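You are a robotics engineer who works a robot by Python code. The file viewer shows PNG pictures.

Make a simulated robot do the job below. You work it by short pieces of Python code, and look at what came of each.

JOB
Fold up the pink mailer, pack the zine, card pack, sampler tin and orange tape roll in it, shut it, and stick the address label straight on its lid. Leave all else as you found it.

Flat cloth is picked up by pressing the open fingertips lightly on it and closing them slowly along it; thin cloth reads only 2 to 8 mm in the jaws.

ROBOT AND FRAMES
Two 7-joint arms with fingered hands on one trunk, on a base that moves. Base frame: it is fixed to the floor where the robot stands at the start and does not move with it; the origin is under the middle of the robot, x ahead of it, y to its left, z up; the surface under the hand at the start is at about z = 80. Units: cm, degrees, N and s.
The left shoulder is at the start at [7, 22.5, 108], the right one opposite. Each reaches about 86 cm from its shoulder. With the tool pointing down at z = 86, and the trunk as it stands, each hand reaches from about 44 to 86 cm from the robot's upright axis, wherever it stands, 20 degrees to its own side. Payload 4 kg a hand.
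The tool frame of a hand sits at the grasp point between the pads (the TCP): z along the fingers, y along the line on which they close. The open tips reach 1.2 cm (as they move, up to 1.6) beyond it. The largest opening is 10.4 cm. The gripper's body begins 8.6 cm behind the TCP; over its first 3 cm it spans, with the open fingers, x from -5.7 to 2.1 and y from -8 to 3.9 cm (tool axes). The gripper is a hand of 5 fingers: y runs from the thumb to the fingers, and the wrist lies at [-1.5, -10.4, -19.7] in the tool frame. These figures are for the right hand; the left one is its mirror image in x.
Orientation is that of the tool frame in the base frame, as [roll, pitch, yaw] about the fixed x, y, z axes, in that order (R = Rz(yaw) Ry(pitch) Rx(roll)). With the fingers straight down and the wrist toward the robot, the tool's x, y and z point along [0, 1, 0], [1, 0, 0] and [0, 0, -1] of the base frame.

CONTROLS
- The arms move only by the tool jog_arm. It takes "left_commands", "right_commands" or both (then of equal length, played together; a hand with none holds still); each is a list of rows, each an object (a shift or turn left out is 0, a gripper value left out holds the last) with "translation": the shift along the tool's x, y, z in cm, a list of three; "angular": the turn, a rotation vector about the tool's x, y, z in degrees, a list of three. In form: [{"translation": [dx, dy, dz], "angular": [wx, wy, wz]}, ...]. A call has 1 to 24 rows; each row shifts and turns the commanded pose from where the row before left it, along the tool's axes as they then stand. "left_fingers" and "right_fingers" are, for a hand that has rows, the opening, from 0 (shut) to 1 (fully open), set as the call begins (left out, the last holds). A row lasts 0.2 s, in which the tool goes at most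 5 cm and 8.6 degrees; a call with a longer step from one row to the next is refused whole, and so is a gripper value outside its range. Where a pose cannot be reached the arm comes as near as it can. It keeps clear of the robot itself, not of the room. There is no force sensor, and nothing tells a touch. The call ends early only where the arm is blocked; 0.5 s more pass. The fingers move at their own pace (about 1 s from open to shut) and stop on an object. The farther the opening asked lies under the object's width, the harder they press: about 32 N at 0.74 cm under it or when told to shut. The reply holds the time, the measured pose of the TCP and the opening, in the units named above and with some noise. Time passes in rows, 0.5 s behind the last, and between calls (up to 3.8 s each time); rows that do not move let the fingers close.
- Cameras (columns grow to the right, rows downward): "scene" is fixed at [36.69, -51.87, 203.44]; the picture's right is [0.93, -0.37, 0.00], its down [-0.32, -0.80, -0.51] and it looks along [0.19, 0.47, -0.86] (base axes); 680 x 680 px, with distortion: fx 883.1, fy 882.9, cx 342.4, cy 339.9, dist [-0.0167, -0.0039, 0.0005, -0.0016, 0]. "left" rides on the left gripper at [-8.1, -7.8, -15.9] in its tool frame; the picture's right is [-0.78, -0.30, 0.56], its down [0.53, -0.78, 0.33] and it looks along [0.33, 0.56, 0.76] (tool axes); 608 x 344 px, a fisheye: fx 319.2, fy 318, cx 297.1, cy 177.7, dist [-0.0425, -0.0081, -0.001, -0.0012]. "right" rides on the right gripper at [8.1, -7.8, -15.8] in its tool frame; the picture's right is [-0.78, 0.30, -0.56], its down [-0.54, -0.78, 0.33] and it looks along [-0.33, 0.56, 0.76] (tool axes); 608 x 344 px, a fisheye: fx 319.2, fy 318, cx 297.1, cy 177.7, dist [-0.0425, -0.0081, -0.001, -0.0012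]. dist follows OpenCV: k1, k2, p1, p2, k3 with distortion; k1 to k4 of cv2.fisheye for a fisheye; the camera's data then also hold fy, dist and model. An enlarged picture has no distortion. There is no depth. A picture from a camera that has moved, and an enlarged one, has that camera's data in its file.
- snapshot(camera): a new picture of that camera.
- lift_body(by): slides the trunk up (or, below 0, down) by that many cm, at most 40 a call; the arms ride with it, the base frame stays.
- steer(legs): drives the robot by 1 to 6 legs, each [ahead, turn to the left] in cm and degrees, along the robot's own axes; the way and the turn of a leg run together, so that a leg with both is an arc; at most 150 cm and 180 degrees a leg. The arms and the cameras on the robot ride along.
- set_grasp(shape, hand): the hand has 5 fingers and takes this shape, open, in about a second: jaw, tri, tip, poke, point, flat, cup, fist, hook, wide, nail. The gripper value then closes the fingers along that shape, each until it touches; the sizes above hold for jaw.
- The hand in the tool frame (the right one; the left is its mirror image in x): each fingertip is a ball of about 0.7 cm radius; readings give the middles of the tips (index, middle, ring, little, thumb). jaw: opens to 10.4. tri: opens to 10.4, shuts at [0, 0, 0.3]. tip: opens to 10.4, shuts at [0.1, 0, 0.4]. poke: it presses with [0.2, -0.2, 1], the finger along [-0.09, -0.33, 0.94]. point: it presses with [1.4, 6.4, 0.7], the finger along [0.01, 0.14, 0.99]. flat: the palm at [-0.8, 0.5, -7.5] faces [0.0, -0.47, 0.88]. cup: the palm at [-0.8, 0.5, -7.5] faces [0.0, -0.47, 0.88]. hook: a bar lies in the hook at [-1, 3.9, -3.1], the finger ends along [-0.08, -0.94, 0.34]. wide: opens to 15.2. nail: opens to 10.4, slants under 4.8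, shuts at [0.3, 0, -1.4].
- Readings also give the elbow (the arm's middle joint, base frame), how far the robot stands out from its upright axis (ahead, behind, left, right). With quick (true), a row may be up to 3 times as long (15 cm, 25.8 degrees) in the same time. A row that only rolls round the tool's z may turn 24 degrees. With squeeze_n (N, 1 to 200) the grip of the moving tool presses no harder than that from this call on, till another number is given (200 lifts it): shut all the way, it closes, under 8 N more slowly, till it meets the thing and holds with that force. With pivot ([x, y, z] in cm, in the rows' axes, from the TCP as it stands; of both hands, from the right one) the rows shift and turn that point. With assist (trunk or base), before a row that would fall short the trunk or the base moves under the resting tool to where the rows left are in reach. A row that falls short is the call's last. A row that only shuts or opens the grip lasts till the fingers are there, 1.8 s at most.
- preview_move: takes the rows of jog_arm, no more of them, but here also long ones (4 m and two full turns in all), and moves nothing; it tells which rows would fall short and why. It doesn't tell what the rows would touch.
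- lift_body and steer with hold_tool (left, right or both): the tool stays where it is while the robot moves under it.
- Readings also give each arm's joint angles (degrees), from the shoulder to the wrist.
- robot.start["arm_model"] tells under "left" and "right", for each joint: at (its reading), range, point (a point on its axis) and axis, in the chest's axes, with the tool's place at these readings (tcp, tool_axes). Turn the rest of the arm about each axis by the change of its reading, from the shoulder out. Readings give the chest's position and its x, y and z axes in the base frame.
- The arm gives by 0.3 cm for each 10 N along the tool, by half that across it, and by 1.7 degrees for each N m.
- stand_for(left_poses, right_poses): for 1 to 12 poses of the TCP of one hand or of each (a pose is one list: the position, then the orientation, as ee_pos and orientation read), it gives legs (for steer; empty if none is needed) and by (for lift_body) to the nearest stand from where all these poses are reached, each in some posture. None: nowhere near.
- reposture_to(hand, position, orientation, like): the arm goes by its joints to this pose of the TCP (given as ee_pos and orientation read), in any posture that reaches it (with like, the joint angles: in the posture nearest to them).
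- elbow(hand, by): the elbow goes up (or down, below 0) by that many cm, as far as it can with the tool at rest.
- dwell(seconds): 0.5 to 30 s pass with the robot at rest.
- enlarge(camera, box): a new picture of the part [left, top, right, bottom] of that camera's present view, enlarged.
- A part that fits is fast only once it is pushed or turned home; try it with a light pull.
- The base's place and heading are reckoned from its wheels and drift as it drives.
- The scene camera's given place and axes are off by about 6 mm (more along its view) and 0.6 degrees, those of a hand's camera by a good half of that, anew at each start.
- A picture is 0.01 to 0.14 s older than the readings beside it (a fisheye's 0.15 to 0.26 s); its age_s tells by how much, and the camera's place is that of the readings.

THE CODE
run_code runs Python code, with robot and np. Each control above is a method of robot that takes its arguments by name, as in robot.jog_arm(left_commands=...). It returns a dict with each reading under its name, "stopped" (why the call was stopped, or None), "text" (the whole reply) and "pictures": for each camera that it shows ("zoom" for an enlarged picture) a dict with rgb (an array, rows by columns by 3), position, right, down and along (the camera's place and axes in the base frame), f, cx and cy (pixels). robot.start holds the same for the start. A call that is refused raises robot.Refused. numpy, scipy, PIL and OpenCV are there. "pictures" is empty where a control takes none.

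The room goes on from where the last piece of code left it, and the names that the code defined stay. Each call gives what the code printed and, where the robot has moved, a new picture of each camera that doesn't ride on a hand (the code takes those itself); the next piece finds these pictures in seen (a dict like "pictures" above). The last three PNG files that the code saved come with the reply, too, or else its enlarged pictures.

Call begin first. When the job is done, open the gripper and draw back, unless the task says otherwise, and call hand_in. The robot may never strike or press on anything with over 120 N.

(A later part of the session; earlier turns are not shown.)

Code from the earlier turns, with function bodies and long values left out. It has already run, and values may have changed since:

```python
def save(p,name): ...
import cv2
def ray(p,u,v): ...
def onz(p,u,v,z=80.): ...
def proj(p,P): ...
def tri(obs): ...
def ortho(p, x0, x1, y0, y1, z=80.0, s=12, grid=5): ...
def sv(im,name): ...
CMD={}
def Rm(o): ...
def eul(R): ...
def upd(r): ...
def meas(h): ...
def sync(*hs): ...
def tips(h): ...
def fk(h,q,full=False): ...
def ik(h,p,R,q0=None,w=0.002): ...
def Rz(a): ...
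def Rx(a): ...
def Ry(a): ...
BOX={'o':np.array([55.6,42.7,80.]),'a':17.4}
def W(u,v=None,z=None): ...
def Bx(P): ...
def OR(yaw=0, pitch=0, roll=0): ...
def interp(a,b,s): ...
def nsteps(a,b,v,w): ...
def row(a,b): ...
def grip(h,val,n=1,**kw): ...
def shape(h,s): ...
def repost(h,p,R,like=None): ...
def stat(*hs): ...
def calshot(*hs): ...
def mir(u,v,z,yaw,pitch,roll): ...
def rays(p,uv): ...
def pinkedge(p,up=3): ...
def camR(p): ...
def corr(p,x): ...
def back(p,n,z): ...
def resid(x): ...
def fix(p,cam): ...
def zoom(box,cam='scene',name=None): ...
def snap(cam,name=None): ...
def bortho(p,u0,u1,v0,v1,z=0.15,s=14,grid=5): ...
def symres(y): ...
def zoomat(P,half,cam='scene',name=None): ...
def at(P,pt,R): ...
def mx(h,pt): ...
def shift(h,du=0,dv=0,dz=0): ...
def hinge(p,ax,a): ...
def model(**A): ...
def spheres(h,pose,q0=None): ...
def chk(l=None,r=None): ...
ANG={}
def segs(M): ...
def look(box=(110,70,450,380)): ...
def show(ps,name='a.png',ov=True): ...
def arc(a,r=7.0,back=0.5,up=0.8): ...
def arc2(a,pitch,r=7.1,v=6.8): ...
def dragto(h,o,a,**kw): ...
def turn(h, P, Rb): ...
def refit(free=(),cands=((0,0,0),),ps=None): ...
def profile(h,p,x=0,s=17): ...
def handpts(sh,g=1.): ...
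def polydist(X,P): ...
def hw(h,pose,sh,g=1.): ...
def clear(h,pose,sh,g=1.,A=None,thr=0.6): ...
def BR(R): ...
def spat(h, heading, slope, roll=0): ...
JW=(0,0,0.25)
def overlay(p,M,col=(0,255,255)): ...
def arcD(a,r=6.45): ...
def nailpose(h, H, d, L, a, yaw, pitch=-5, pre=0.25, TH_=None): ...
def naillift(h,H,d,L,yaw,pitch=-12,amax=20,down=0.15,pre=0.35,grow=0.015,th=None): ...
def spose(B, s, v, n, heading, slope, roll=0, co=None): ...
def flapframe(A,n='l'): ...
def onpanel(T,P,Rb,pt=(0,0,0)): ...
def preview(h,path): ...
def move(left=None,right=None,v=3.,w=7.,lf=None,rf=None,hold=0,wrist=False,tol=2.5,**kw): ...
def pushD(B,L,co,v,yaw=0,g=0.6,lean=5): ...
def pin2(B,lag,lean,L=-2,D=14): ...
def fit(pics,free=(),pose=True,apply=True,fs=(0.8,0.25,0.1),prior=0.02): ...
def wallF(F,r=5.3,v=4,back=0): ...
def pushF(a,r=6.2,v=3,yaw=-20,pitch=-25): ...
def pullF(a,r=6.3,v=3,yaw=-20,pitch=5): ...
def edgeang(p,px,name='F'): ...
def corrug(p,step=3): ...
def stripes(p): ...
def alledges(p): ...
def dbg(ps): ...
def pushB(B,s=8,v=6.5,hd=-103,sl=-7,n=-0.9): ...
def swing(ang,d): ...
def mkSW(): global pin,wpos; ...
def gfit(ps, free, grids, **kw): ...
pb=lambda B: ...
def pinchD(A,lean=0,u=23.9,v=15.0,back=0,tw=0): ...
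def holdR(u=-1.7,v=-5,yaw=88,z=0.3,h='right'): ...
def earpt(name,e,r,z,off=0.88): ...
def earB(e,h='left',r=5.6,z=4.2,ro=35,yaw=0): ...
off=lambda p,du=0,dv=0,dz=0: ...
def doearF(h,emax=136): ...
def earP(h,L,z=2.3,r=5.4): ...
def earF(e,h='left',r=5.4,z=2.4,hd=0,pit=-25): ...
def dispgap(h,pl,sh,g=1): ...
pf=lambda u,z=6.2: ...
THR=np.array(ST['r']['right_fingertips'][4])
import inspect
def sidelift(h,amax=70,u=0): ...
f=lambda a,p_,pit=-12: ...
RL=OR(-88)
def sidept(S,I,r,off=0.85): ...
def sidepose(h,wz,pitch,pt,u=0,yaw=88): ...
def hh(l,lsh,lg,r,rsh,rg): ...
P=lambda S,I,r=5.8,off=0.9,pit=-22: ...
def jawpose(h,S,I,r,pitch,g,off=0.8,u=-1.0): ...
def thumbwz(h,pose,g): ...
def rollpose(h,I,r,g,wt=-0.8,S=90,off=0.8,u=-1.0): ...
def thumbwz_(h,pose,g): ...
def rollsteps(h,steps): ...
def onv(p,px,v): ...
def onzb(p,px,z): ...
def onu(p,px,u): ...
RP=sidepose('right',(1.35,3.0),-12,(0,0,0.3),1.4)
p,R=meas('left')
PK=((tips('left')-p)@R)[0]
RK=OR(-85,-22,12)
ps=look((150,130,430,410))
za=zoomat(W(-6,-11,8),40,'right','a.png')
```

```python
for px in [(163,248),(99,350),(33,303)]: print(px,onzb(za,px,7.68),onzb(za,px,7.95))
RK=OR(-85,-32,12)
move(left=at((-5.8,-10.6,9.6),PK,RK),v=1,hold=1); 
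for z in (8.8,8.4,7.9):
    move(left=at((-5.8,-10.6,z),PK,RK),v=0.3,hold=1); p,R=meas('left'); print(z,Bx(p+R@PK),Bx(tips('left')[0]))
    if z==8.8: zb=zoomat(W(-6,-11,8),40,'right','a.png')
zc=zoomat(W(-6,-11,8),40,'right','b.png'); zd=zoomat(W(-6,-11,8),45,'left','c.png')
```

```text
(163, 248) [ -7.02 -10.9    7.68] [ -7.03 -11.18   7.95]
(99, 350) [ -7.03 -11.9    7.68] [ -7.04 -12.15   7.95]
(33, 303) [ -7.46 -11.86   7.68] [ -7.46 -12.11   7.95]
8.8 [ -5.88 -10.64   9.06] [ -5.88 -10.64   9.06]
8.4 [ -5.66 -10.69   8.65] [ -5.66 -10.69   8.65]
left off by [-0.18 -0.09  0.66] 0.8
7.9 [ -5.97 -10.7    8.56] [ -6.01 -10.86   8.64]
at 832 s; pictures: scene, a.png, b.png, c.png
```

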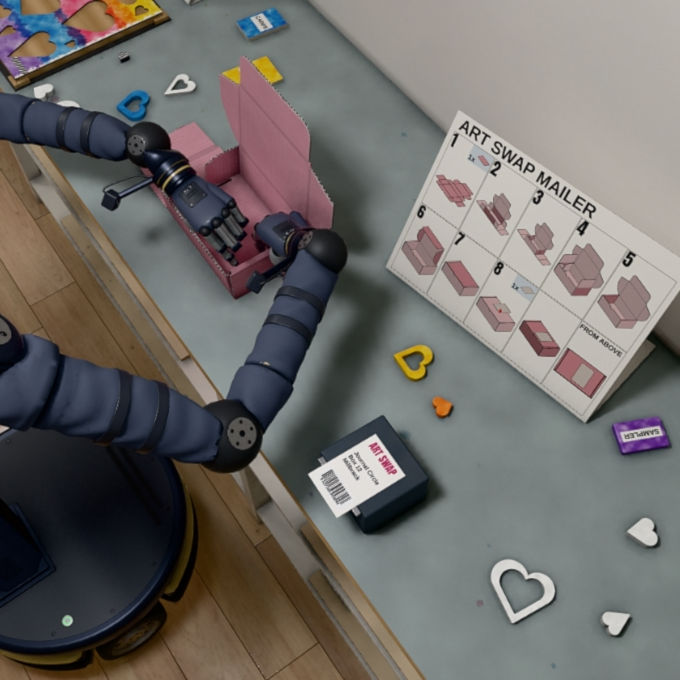

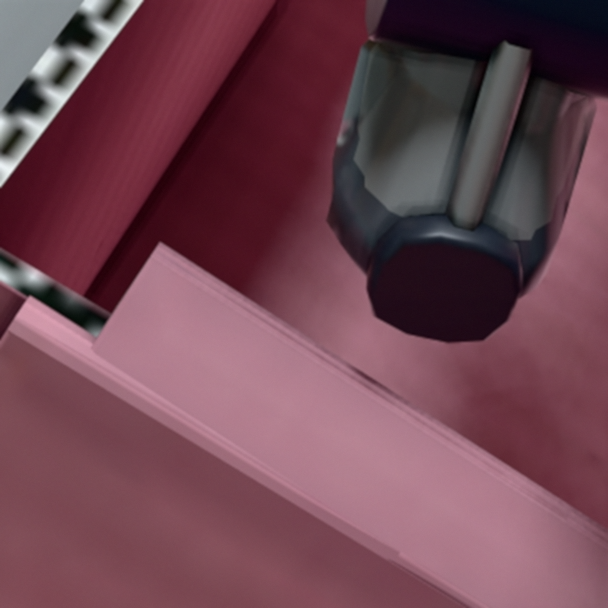

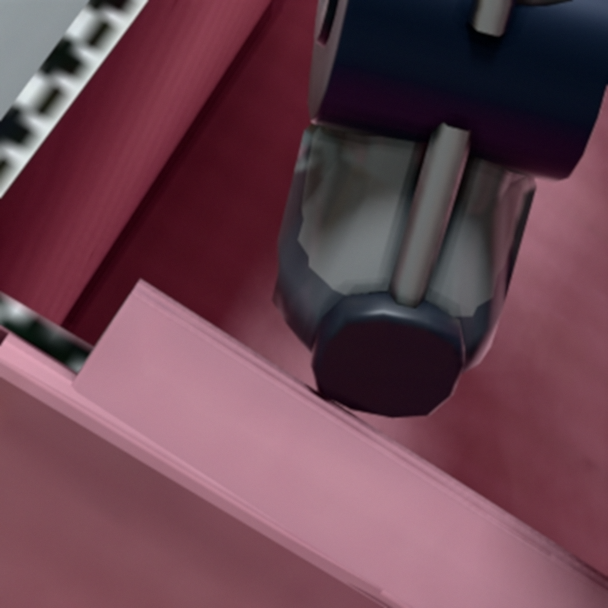

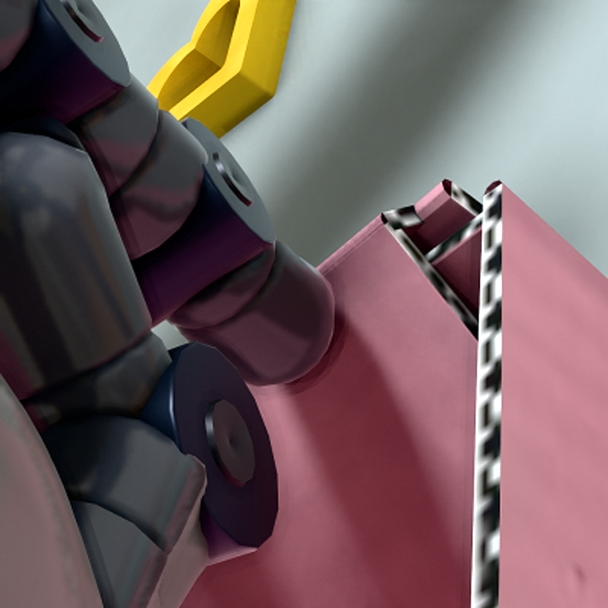

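```python
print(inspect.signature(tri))
def tri2(*obs):
    A=np.zeros((3,3)); b=np.zeros(3); L=[]
    for p,px in obs:
        d=(rays(p,np.array([px],float))@camR(p).T)[0]; d/=np.linalg.norm(d); o=np.array(p['position']); M=np.eye(3)-np.outer(d,d); A+=M; b+=M@o; L.append((M,o))
    X=np.linalg.solve(A,b); return np.round(Bx(X),2),[round(float(np.linalg.norm(M@(X-o))),2) for M,o in L]
print('ridge',tri2((zc,(139,279)),(zd,(384,211))))
print('crease1',tri2((zc,(75,385)),(zd,(412,206))))
print('wall top',tri2((zc,(9,335)),(zd,(445,181))))
stat()
```

```text
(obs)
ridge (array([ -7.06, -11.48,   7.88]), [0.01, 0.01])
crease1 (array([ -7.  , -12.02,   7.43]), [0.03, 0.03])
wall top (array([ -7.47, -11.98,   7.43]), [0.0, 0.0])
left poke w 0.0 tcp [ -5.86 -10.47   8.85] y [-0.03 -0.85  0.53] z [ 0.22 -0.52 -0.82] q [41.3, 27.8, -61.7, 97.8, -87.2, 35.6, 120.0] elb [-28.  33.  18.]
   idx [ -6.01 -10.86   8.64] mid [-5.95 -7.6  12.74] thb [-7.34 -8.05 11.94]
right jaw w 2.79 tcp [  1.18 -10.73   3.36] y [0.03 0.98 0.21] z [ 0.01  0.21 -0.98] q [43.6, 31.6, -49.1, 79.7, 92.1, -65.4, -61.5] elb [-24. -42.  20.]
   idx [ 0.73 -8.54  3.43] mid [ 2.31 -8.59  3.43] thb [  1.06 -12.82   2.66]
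at 832 s; pictures: none, as the robot has not moved
```

```python
move(left=at((-5.6,-10.6,9.2),PK,RK),v=0.5,hold=1)
def endsec():
    a=zoomat(W(-6.5,-11.5,7.8),40,'right','a.png'); b=zoomat(W(-6.5,-11.5,7.8),45,'left','b.png'); return a,b
move(left=at((-5.6,-11.1,9.2),PK,RK),v=0.5,hold=1)
for z in (8.6,8.1,7.6):
    move(left=at((-5.6,-11.1,z),PK,RK),v=0.3,hold=1); p,R=meas('left'); print(z,Bx(p+R@PK),Bx(tips('left')[0]))
zc,zd=endsec(); stat('right')
```

```text
8.6 [ -5.56 -11.16   8.7 ] [ -5.56 -11.11   8.71]
left off by [0.1  0.02 0.51] 0.5
8.1 [ -5.5  -11.08   8.61] [ -5.47 -11.07   8.61]
left off by [ 0.   -0.12  0.82] 0.7
7.6 [ -5.6  -11.23   8.42] [ -5.59 -11.28   8.49]
right jaw w 2.83 tcp [  0.99 -10.7    3.35] y [0.03 0.98 0.21] z [ 0.01  0.21 -0.98] q [43.6, 31.6, -49.1, 79.7, 92.1, -65.4, -61.5] elb [-24. -42.  20.]
   idx [ 0.55 -8.51  3.42] mid [ 2.18 -8.63  3.38] thb [  0.94 -12.78   2.53]
at 838 s; pictures: scene, a.png, b.png
```

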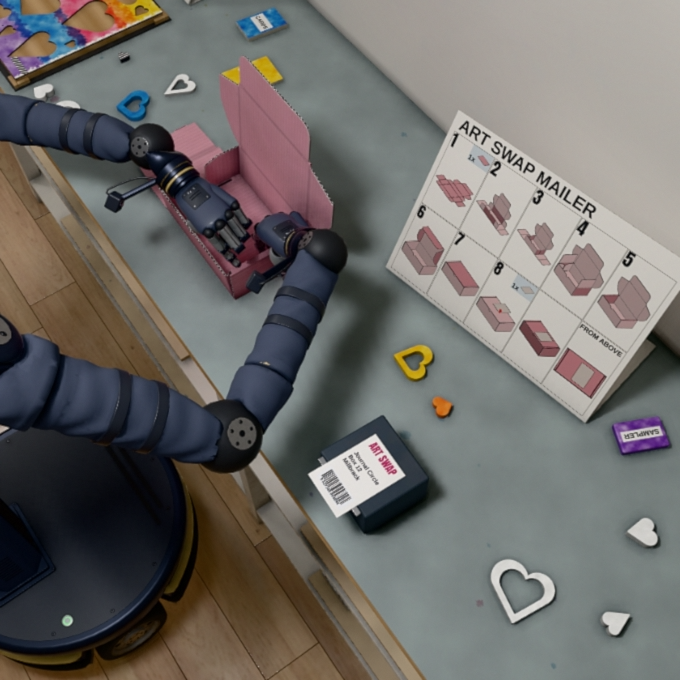

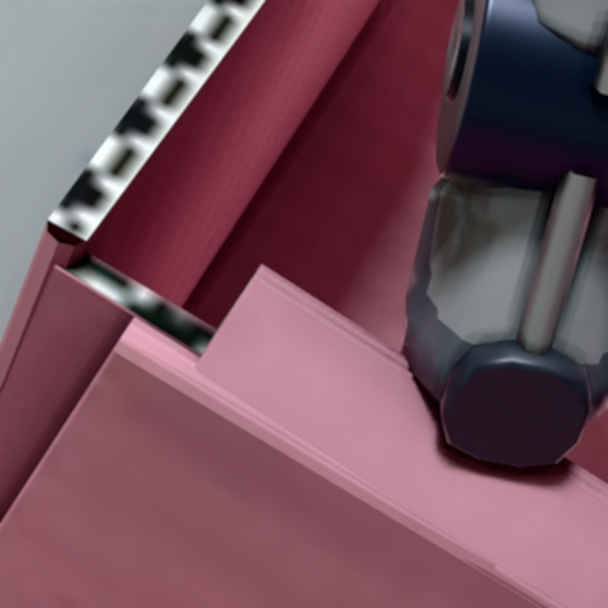

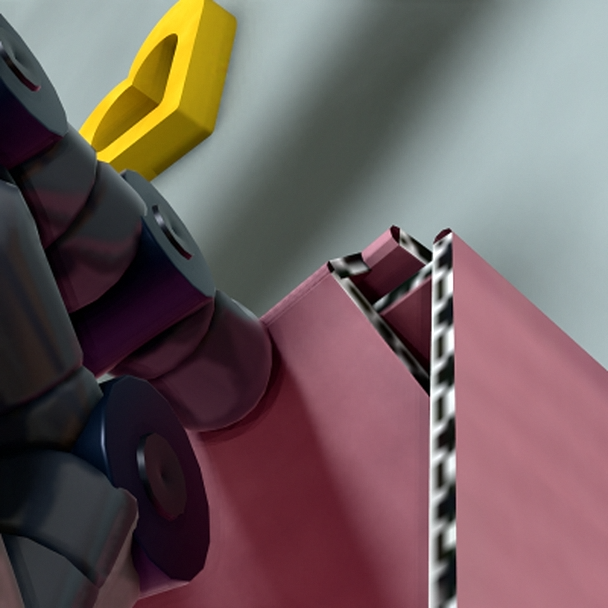

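```python
print('ridge',tri2((zc,(261,264)),(zd,(330,260))),'crease1',tri2((zc,(197,369)),(zd,(361,254))))
for z in (7.2,6.8,6.4):
    move(left=at((-5.6,-11.05,z),PK,RK),v=0.2,hold=1); p,R=meas('left'); t=Bx(tips('left')[0]); print(z,Bx(p+R@PK),t)
    if t[2]<7.9: break
zc,zd=endsec(); stat('right')
```

```text
ridge (array([ -7.03, -11.48,   7.89]), [0.01, 0.01]) crease1 (array([ -6.98, -12.03,   7.43]), [0.03, 0.03])
left off by [-0.14 -0.13  1.01] 1.0
7.2 [ -5.74 -11.19   8.21] [ -5.61 -11.69   8.38]
left off by [-0.11 -0.29  1.23] 1.4
6.8 [ -5.7  -11.35   8.03] [ -5.61 -12.09   8.32]
left off by [-0.06 -0.3   2.02] 2.0
6.4 [ -5.65 -11.36   8.42] [ -5.65 -11.39   8.43]
right jaw w 2.68 tcp [  0.94 -10.69   3.5 ] y [0.03 0.98 0.21] z [ 0.01  0.21 -0.98] q [43.6, 31.7, -49.1, 79.7, 92.1, -65.4, -61.6] elb [-24. -42.  20.]
   idx [ 0.49 -8.5   3.57] mid [ 2.04 -8.59  3.66] thb [  0.8  -12.51   2.83]
at 841 s; pictures: scene, a.png, b.png
```

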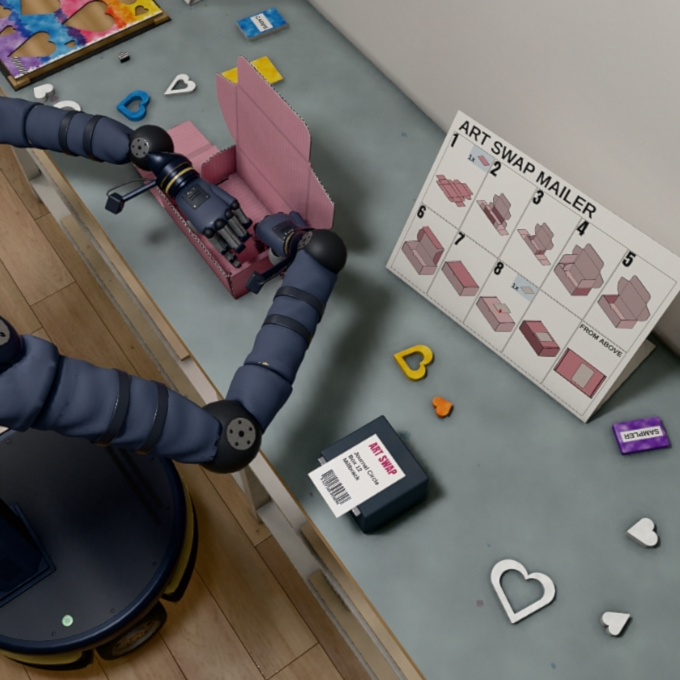

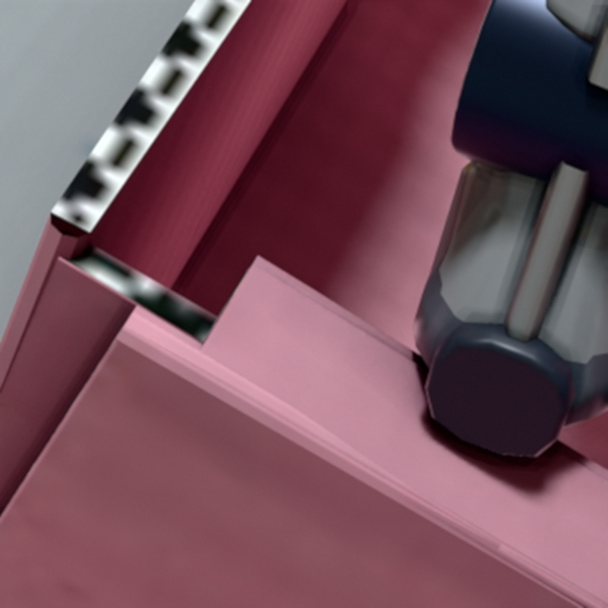

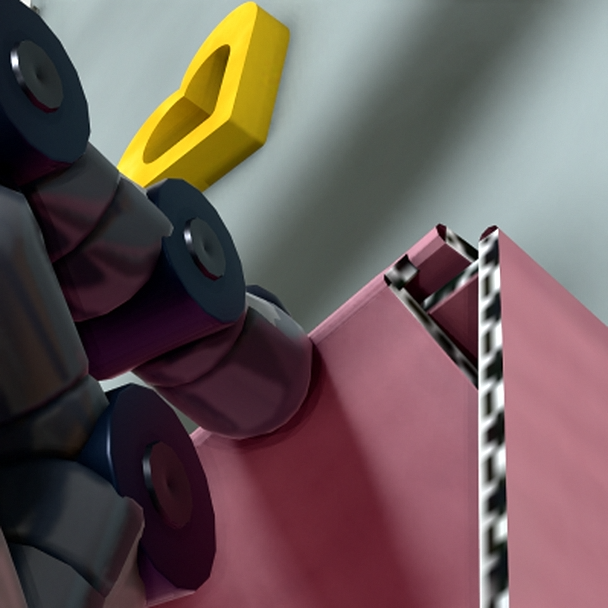

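```python
print('ridge',tri2((zc,(258,255)),(zd,(386,274))),'crease1',tri2((zc,(202,345)),(zd,(406,256))))
ze=zoomat(W(-4,-9.5,0.5),50,'left','a.png'); stat()
```

```text
ridge (array([ -7.24, -11.27,   7.58]), [0.2, 0.2]) crease1 (array([ -7.2 , -11.86,   7.27]), [0.16, 0.16])
left poke w 0.0 tcp [ -5.54 -11.13   8.71] y [-0.03 -0.84  0.55] z [ 0.23 -0.54 -0.81] q [40.7, 26.6, -61.3, 96.2, -85.9, 35.1, 117.5] elb [-27.  33.  18.]
   idx [ -5.65 -11.39   8.43] mid [-5.67 -8.18 12.53] thb [-7.06 -8.65 11.73]
right jaw w 2.68 tcp [  0.94 -10.69   3.5 ] y [0.03 0.98 0.21] z [ 0.01  0.21 -0.98] q [43.6, 31.7, -49.1, 79.7, 92.1, -65.4, -61.6] elb [-24. -42.  20.]
   idx [ 0.49 -8.5   3.57] mid [ 2.04 -8.59  3.66] thb [  0.8  -12.51   2.83]
at 841 s; pictures: a.png
```

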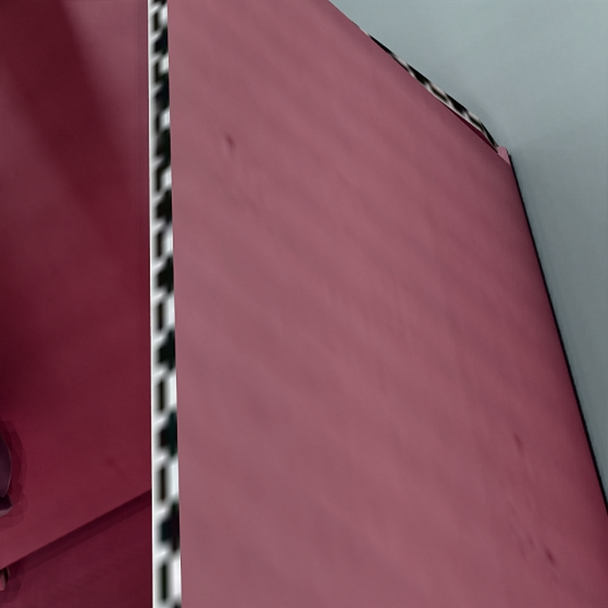

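```python
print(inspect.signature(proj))
for al in (40,30,20,10,0,-10):
    a=np.radians(al); A=proj(zd,W(-7.1,-11.9,7.5)[None])[0]; B=proj(zd,W(-7.1,-11.9+0.7*np.cos(a),7.5+0.7*np.sin(a))[None])[0]; A2=proj(zc,W(-7.1,-11.9,7.5)[None])[0]; B2=proj(zc,W(-7.1,-11.9+0.7*np.cos(a),7.5+0.7*np.sin(a))[None])[0]; print(al,np.round(A-B),np.round(A2-B2))
sv(cv2.resize(zd['rgb'][190:340,350:500],None,fx=5,fy=5,interpolation=cv2.INTER_CUBIC),'a.png')
```

```text
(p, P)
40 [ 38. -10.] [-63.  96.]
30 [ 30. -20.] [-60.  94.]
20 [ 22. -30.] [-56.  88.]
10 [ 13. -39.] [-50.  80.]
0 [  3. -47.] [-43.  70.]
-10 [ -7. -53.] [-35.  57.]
at 841 s; pictures: a.png
```

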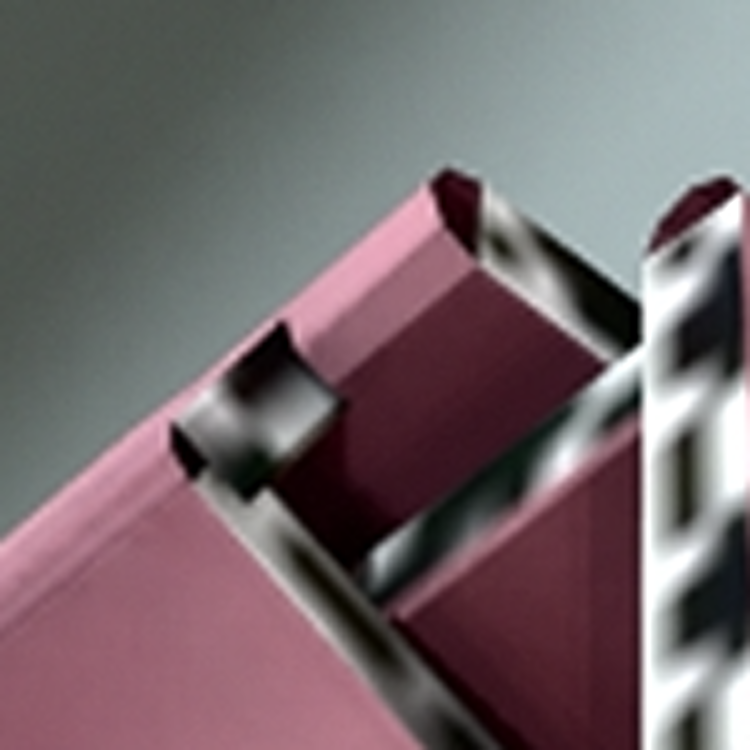

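```python
print(Bx(CMD['right'][0]))
c0=CMD['right']
for dv,g in ((-0.3,0.2),(-0.6,0.13),(-0.85,0.05)):
    move(right=off(c0,0,dv,-0.15),v=0.3,rf=g,hold=2,squeeze_n=18); t=Bx(tips('right')); print(g,np.round(t[0],2),np.round(t[4],2),np.round(Bx(tips('left')[0]),2))
zc,zd=endsec(); ze=zoomat(W(-3,-10.9,0.5),50,'left','c.png')
```

```text
[  1.29 -10.85   3.29]
0.2 [ 0.45 -9.64  3.42] [  0.92 -12.83   2.82] [ -5.78 -11.56   8.27]
0.13 [ 0.5  -9.99  3.24] [  0.99 -12.51   2.79] [ -5.64 -11.45   8.38]
right off by [-0.36  0.17  0.14] 0.4
0.05 [ 0.48 -9.96  3.16] [  0.86 -12.69   2.81] [ -5.64 -11.24   8.22]
at 845 s; pictures: scene, a.png, b.png, c.png
```

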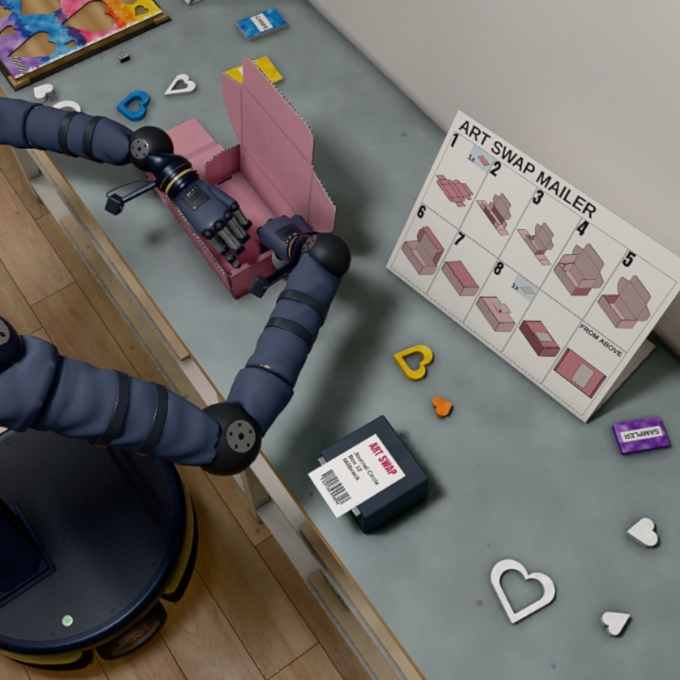

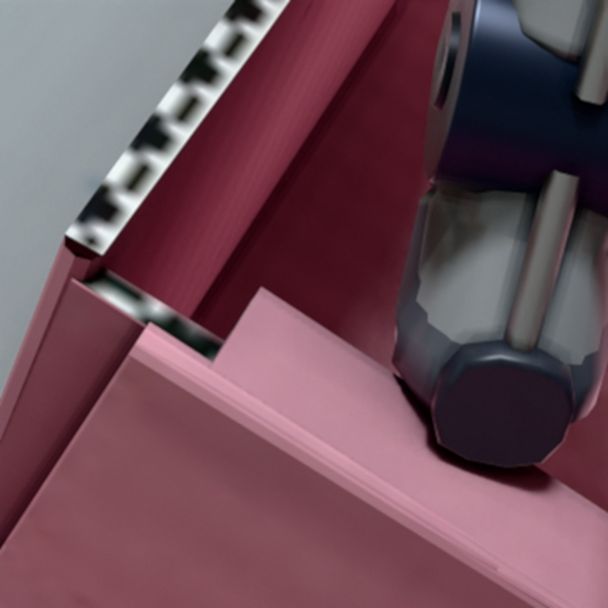

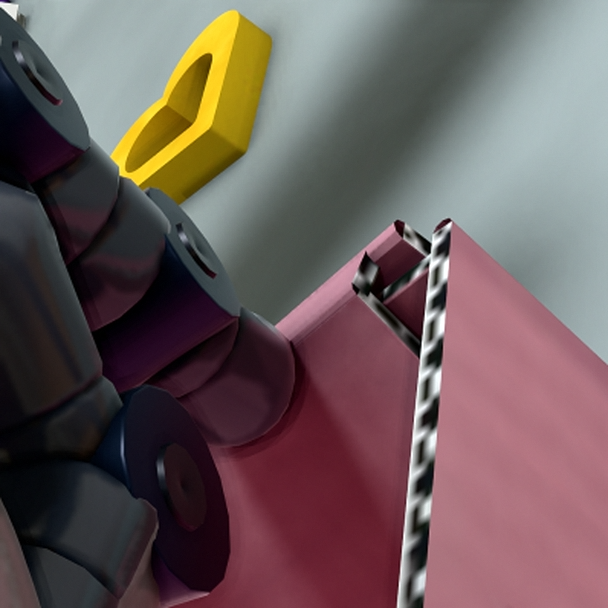

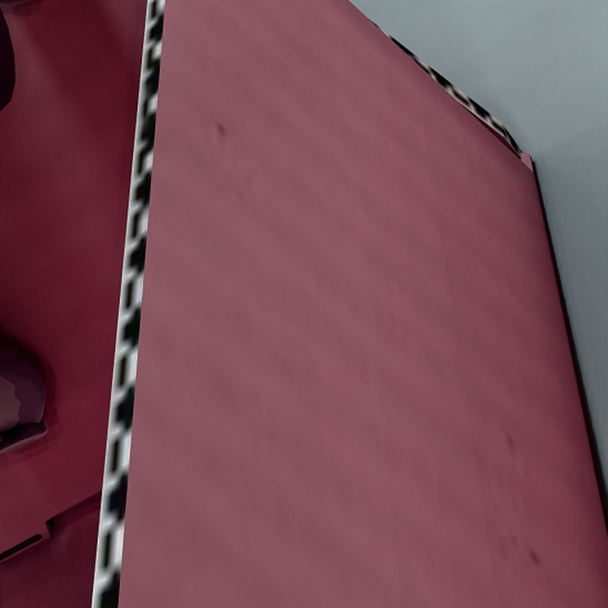

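```python
za=zoomat(W(3.5,-10.9,0.3),30,'left','a.png')
move(right=off(c0,0,-0.95,-0.15),v=0.3,rf=0.0,hold=4,squeeze_n=32); t=Bx(tips('right')); print(np.round(t[0],2),np.round(t[4],2),np.round(Bx(tips('left')[0]),2))
zb=zoomat(W(3.5,-10.9,0.3),30,'left','b.png'); zd=zoomat(W(-6.5,-11.5,7.8),45,'left','c.png')
```

```text
[  0.43 -10.39   3.22] [  0.89 -12.85   2.92] [ -5.68 -11.15   8.37]
at 846 s; pictures: scene, a.png, b.png, c.png
```

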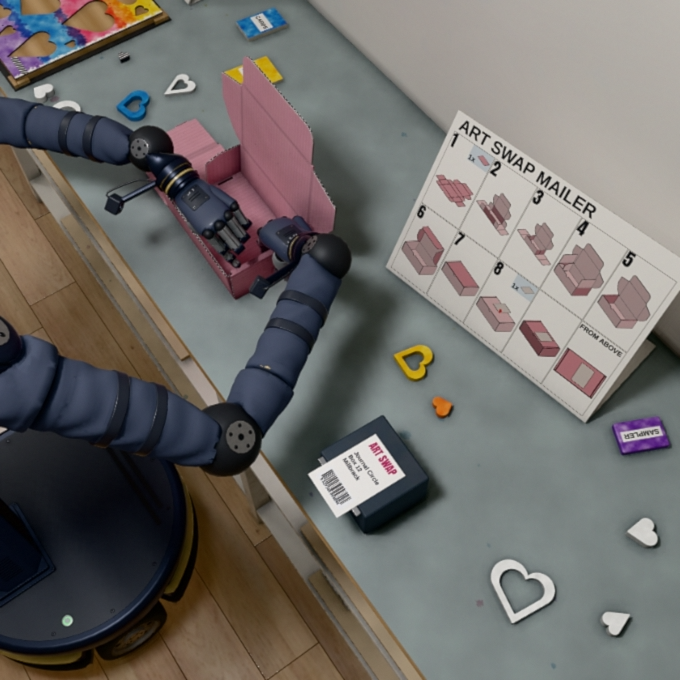

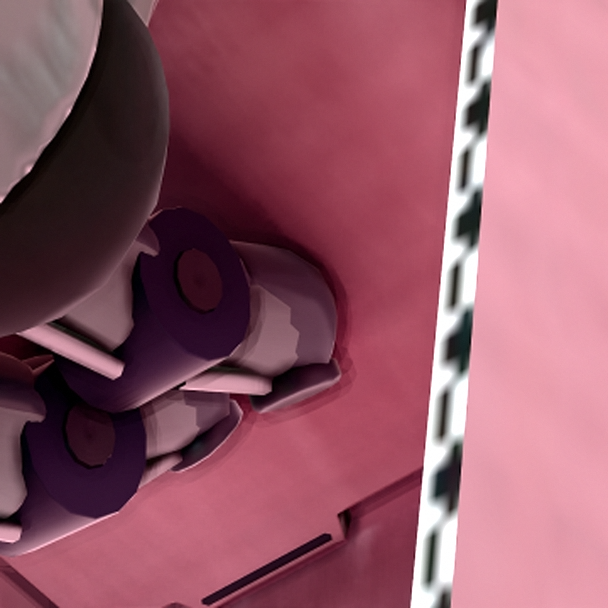

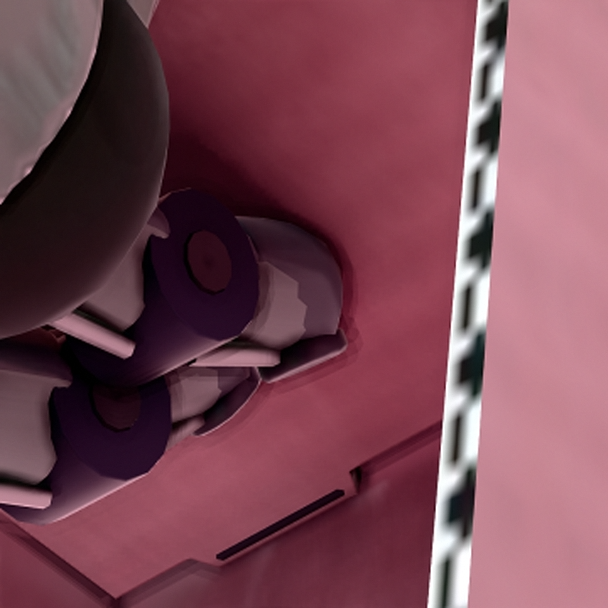

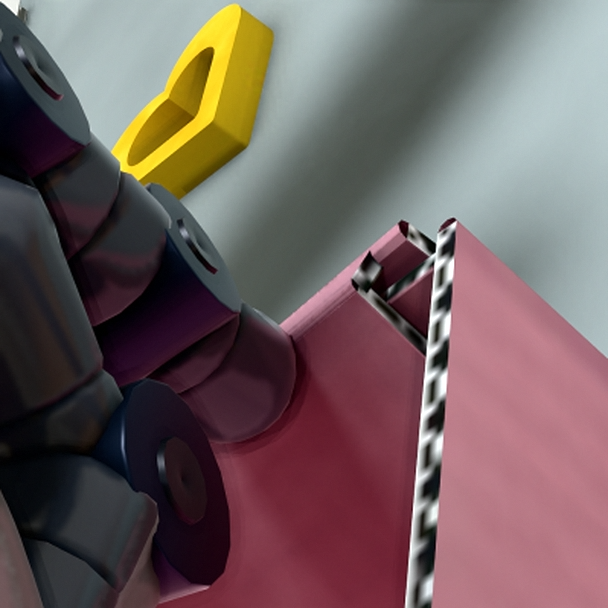

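```python
ims=[]
for z in (6.7,7.0,7.3):
    move(left=at((-5.6,-11.0,z),PK,RK),v=0.15,hold=2); t=Bx(tips('right')); print(z,np.round(t[0],2),np.round(t[4],2),round(t[0,1]-t[4,1],2),np.round(Bx(tips('left')[0]),2))
    zb=zoomat(W(3.5,-10.9,0.3),36,'left','x.png'); ims.append(zb['rgb'][330:,100:500])
    if t[0,1]-t[4,1]<2.15: break
sv(np.hstack(ims),'a.png'); zd=zoomat(W(-6.5,-11.5,7.8),45,'left','c.png')
```

```text
left off by [-0.23 -0.43  1.69] 1.4
6.7 [  0.64 -10.86   3.02] [  1.04 -12.77   2.81] 1.91 [ -5.85 -11.4    8.4 ]
at 847 s; pictures: scene, x.png, a.png, c.png
```

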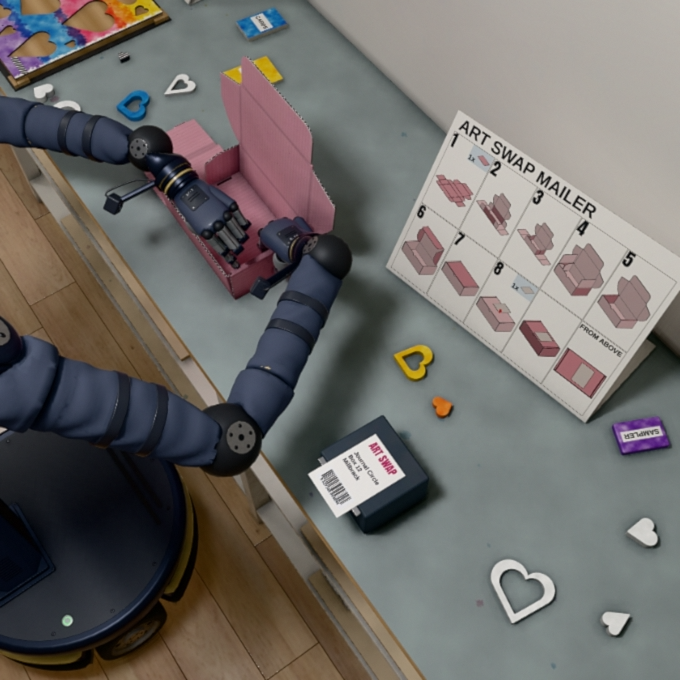

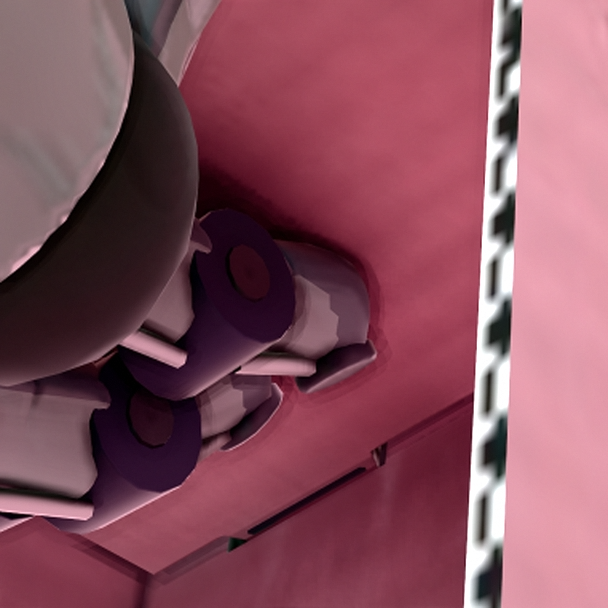

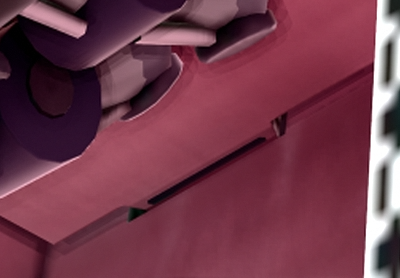

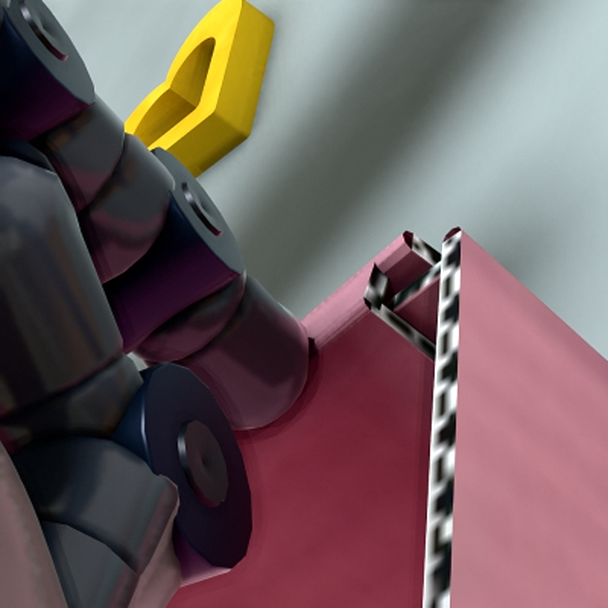

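```python
move(left=at((-5.6,-10.95,6.3),PK,RK),v=0.15,hold=2)
zd=zoomat(W(-6.5,-11.5,7.8),45,'left','a.png')
grip('right',0.3,4); stat('right')
move(left=at((-5.6,-11.0,9.5),PK,RK),v=0.4,hold=3)
zb=zoomat(W(3.5,-10.9,0.3),36,'left','b.png'); zd=zoomat(W(-6.5,-11.5,7.8),45,'left','c.png')
```

```text
left off by [-0.27 -0.31  1.63] 1.8
right jaw w 3.14 tcp [  0.96 -11.68   3.2 ] y [0.03 0.98 0.2 ] z [ 0.    0.2  -0.98] q [43.2, 32.4, -48.5, 79.3, 92.9, -65.9, -62.8] elb [-24. -42.  20.]
   idx [ 0.51 -9.44  3.26] mid [ 2.14 -9.37  3.28] thb [  0.86 -13.99   2.35]
at 853 s; pictures: scene, a.png, b.png, c.png
```

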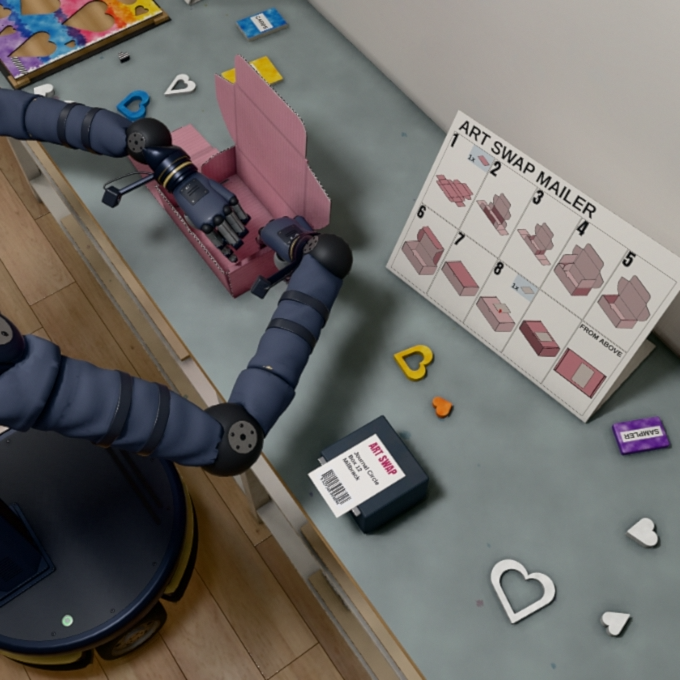

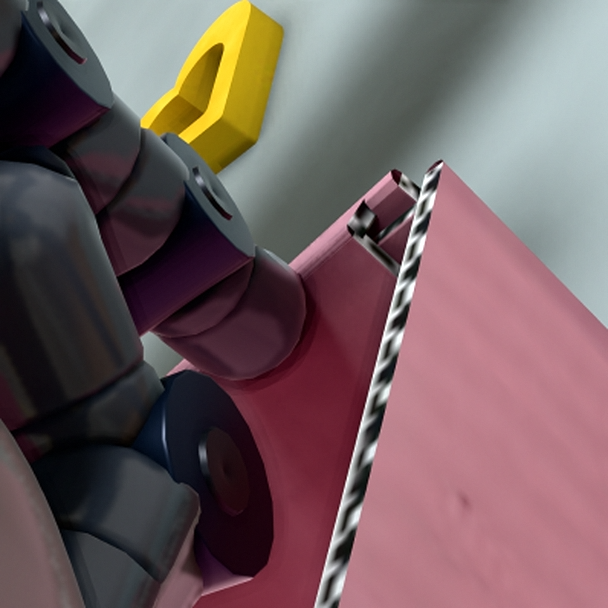

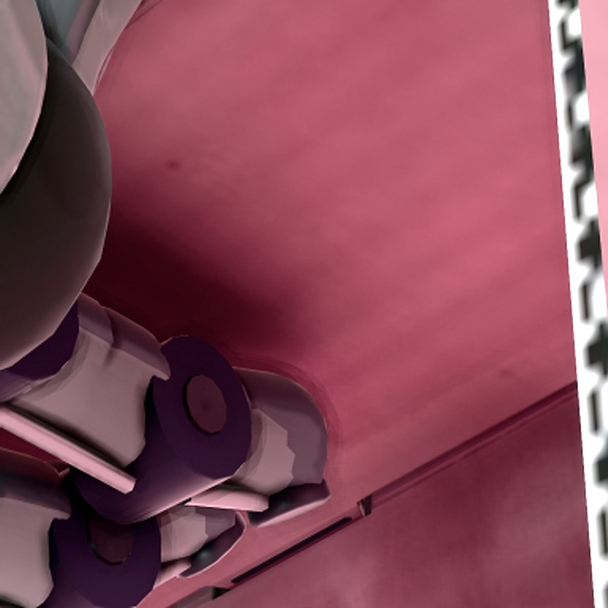

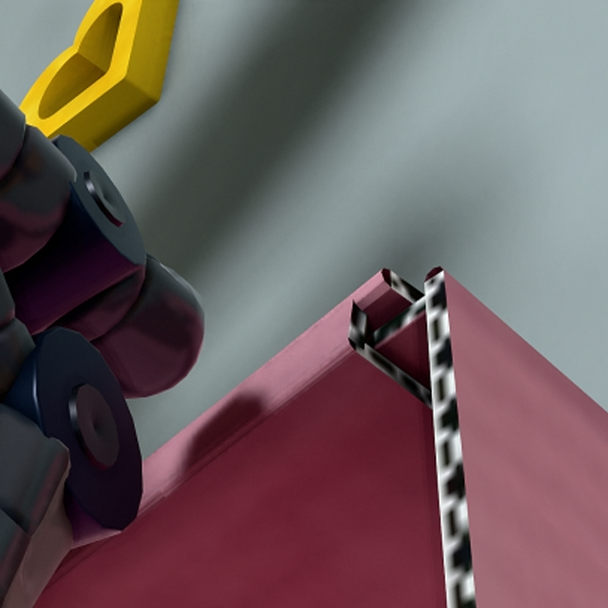

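```python
sync('left'); move(left=at((-6,-8,14),PK,RK)); move(left=at((-4,6,17),PK,OR(-85,-10,0)))
grip('right',0.4,2,squeeze_n=200); sync('right'); c=CMD['right']; move(right=off(c,-0.3,-0.9,7),v=1.5); move(right=off(c,-2,-8,12))
ANG.update(Sr=90,Ir=180); ps=look((130,110,430,410)); fit(ps,('F','B','L','Sr')); show(ps); print(BOX); z=zoomat(W(0,-10.9,1),70,'left','b.png')
```

```text
fit d [-0.23  0.11  0.83] {'F': 86.1, 'B': 87.4, 'L': -3.0, 'Sr': 90.6} med 0.05
{'o': array([54.01, 41.56, 80.03]), 'a': np.float64(12.88317444085028)}
at 859 s; pictures: scene, a.png, b.png
```

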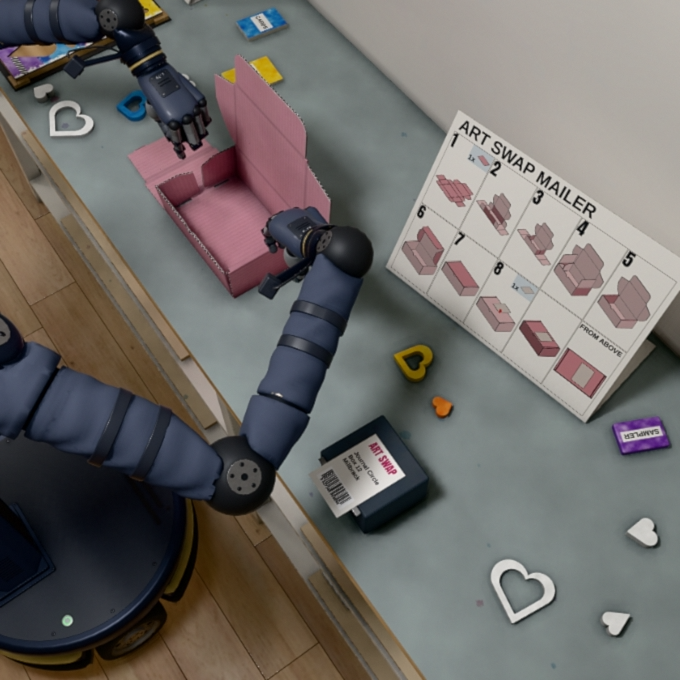

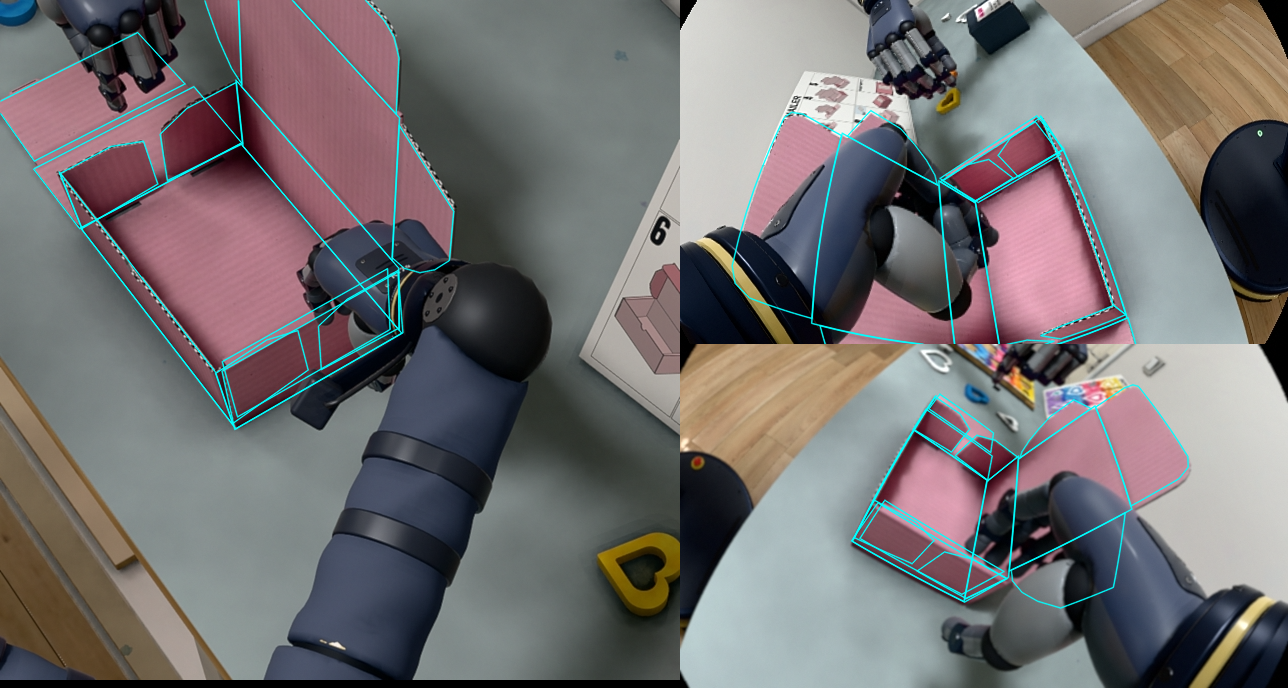

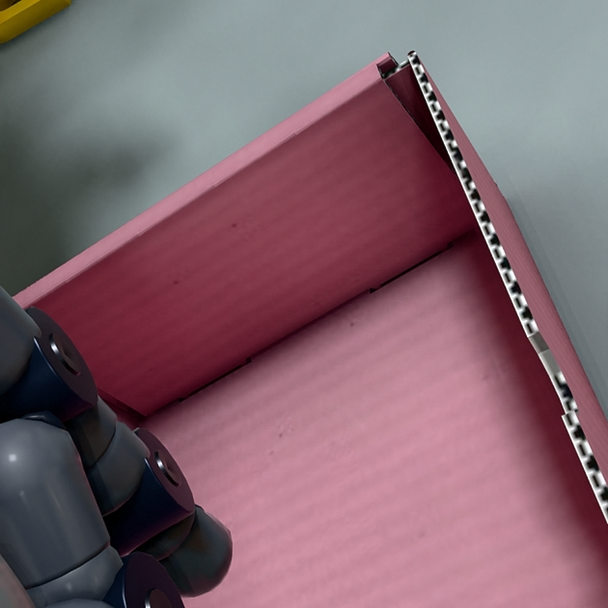

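```python
sc=snap('scene')
for n,px in [('blue',(147,95)),('blue2',(135,120)),('white',(193,90)),('white2',(168,94)),('bigwhite',(93,122)),('zine',(240,86)),('zine2',(283,77))]: print(n,onzb(sc,px,1))
THL=np.array(THR)*[-1,1,1]
RH=at((-1.5,-3.5,1.2),JW,OR(88))
print(clear('right',RH,'jaw',0.55,thr=1.2))
fl=lambda a,p_,pit=-12:nailpose('left',(0,19.5),(0,-1),7.65,a,-85,pit,p_,THL)
chk(fl(0,-1),RH); chk(fl(70,0.3,2),RH)
for S,I,pit in [(0,40,-25),(45,62,-22),(88,64,-15)]: chk(sidepose('left',sidept(S,I,5.8),pit,THL),RH)
for S,I,r,pit in [(32,48,5.8,-33),(90,90,5.5,-28),(90,170,5.5,0)]: chk(jawpose('left',S,I,r,pit,0.6),RH)
```

```text
blue [ 3.54 37.93  1.  ]
blue2 [-1.54 33.44  1.  ]
white [11.49 33.84  1.  ]
white2 [ 6.99 35.76  1.  ]
bigwhite [-8.3 37.7  1. ]
zine [19.5  29.39  1.  ]
zine2 [27.69 26.53  1.  ]
{'base:idx': 0.8, 'base:idxT': 0.1, 'base:mid': 0.7, 'base:midT': 0.1, 'base:rng': 1.1, 'base:rngT': 0.5, 'base:thbT': 0.3, 'table:idx': 1.0, 'table:idxT': 0.3, 'table:mid': 0.9, 'table:midT': 0.2, 'table:rngT': 0.7, 'table:thbT': 0.5}
gap 23.4 (5, 5) | L [ 45  45 -52  62 -67  74  90] 0.0 low 4.0 | R [ 48  23 -59  83  75 -66 -43] 0.0 low 6.5
gap 15.7 (5, 5) | L [ 57  47 -63  82 -82  69 118] 0.0 low 11.2 | R [ 48  23 -59  83  75 -66 -43] 0.0 low 6.5
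gap 21.4 (5, 5) | L [ 43  43 -45  62 -60  79  86] 0.0 low 6.3 | R [ 48  23 -59  83  75 -66 -43] 0.0 low 6.5
gap 15.2 (5, 5) | L [ 49  44 -50  81 -64  70 108] 0.0 low 14.9 | R [ 48  23 -59  83  75 -66 -43] 0.0 low 6.5
gap 7.2 (5, 5) | L [ 56  35 -60  85 -77  63 124] 0.0 low 14.9 | R [ 48  23 -59  83  75 -66 -43] 0.0 low 6.5
gap 25.5 (5, 5) | L [ 40  47 -39  64 -52  84  87] 0.0 low 10.5 | R [ 48  23 -59  83  75 -66 -43] 0.0 low 6.5
gap 10.8 (5, 5) | L [ 42  40 -48  80 -63  65 102] 0.0 low 10.0 | R [ 48  23 -59  83  75 -66 -43] 0.0 low 6.5
gap 9.2 (5, 5) | L [ 54  42 -66  84 -84  65 120] 0.0 low 7.8 | R [ 48  23 -59  83  75 -66 -43] 0.0 low 6.5
at 859 s; pictures: none, as the robot has not moved
```

```python
move(left=at((0,28,12),THL,OR(-85,-12)))
shape('left','nail'); grip('left',0.45,4); sync('left'); p,R=meas('left'); THL=((tips('left')-p)@R)[4]; print(THL)
sync('right'); RR=OR(88)
move(right=at((-1.5,-12,14),JW,RR),rf=0.55); move(right=at((-1.5,-3.5,13),JW,RR)); move(right=at((-1.5,-3.5,1.9),JW,RR),hold=1); move(right=at((-1.5,-3.5,-0.4),JW,RR),v=0.4)
fl=lambda a,p_,pit=-12:nailpose('left',(0.5,19.5),(0,-1),7.65,a,-85,pit,p_,THL)
p0=fl(0,-1.0); move(left=(p0[0]+[0,0,4],p0[1]),hold=1); stat()
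ps=look((100,60,380,340)); fit(ps,('F','B','Sl','Il')); show(ps); print(BOX)
```

```text
[-0.13 -3.04 -1.52]
right off by [0.12 0.42 1.61] 0.4
left nail w 4.63 tcp [ 0.87 25.37  4.06] y [ 0.09 -0.97  0.2 ] z [ 0.01 -0.2  -0.98] q [49.7, 48.0, -54.5, 65.7, -65.4, 74.5, 94.5] elb [-29.  43.  26.]
   idx [ 1.04 22.7   6.01] mid [ 1.77 26.79  8.59] thb [ 0.45 28.63  4.93]
right jaw w 5.5 tcp [-1.35 -3.1   1.38] y [0.03 1.   0.  ] z [ 0.01  0.   -1.  ] q [49.3, 22.8, -61.6, 81.9, 76.3, -64.3, -43.1] elb [-21. -36.  21.]
   idx [-1.82  0.51  1.02] mid [-0.09  0.16  1.12] thb [-1.54 -6.69  1.1 ]
fit d [ 0.01  0.25 -0.14] {'F': 85.6, 'B': 87.3, 'Sl': -0.3, 'Il': 0.0} med 0.06
{'o': array([53.97, 41.8 , 80.03]), 'a': np.float64(12.748107886502948)}
at 871 s; pictures: scene, a.png
```

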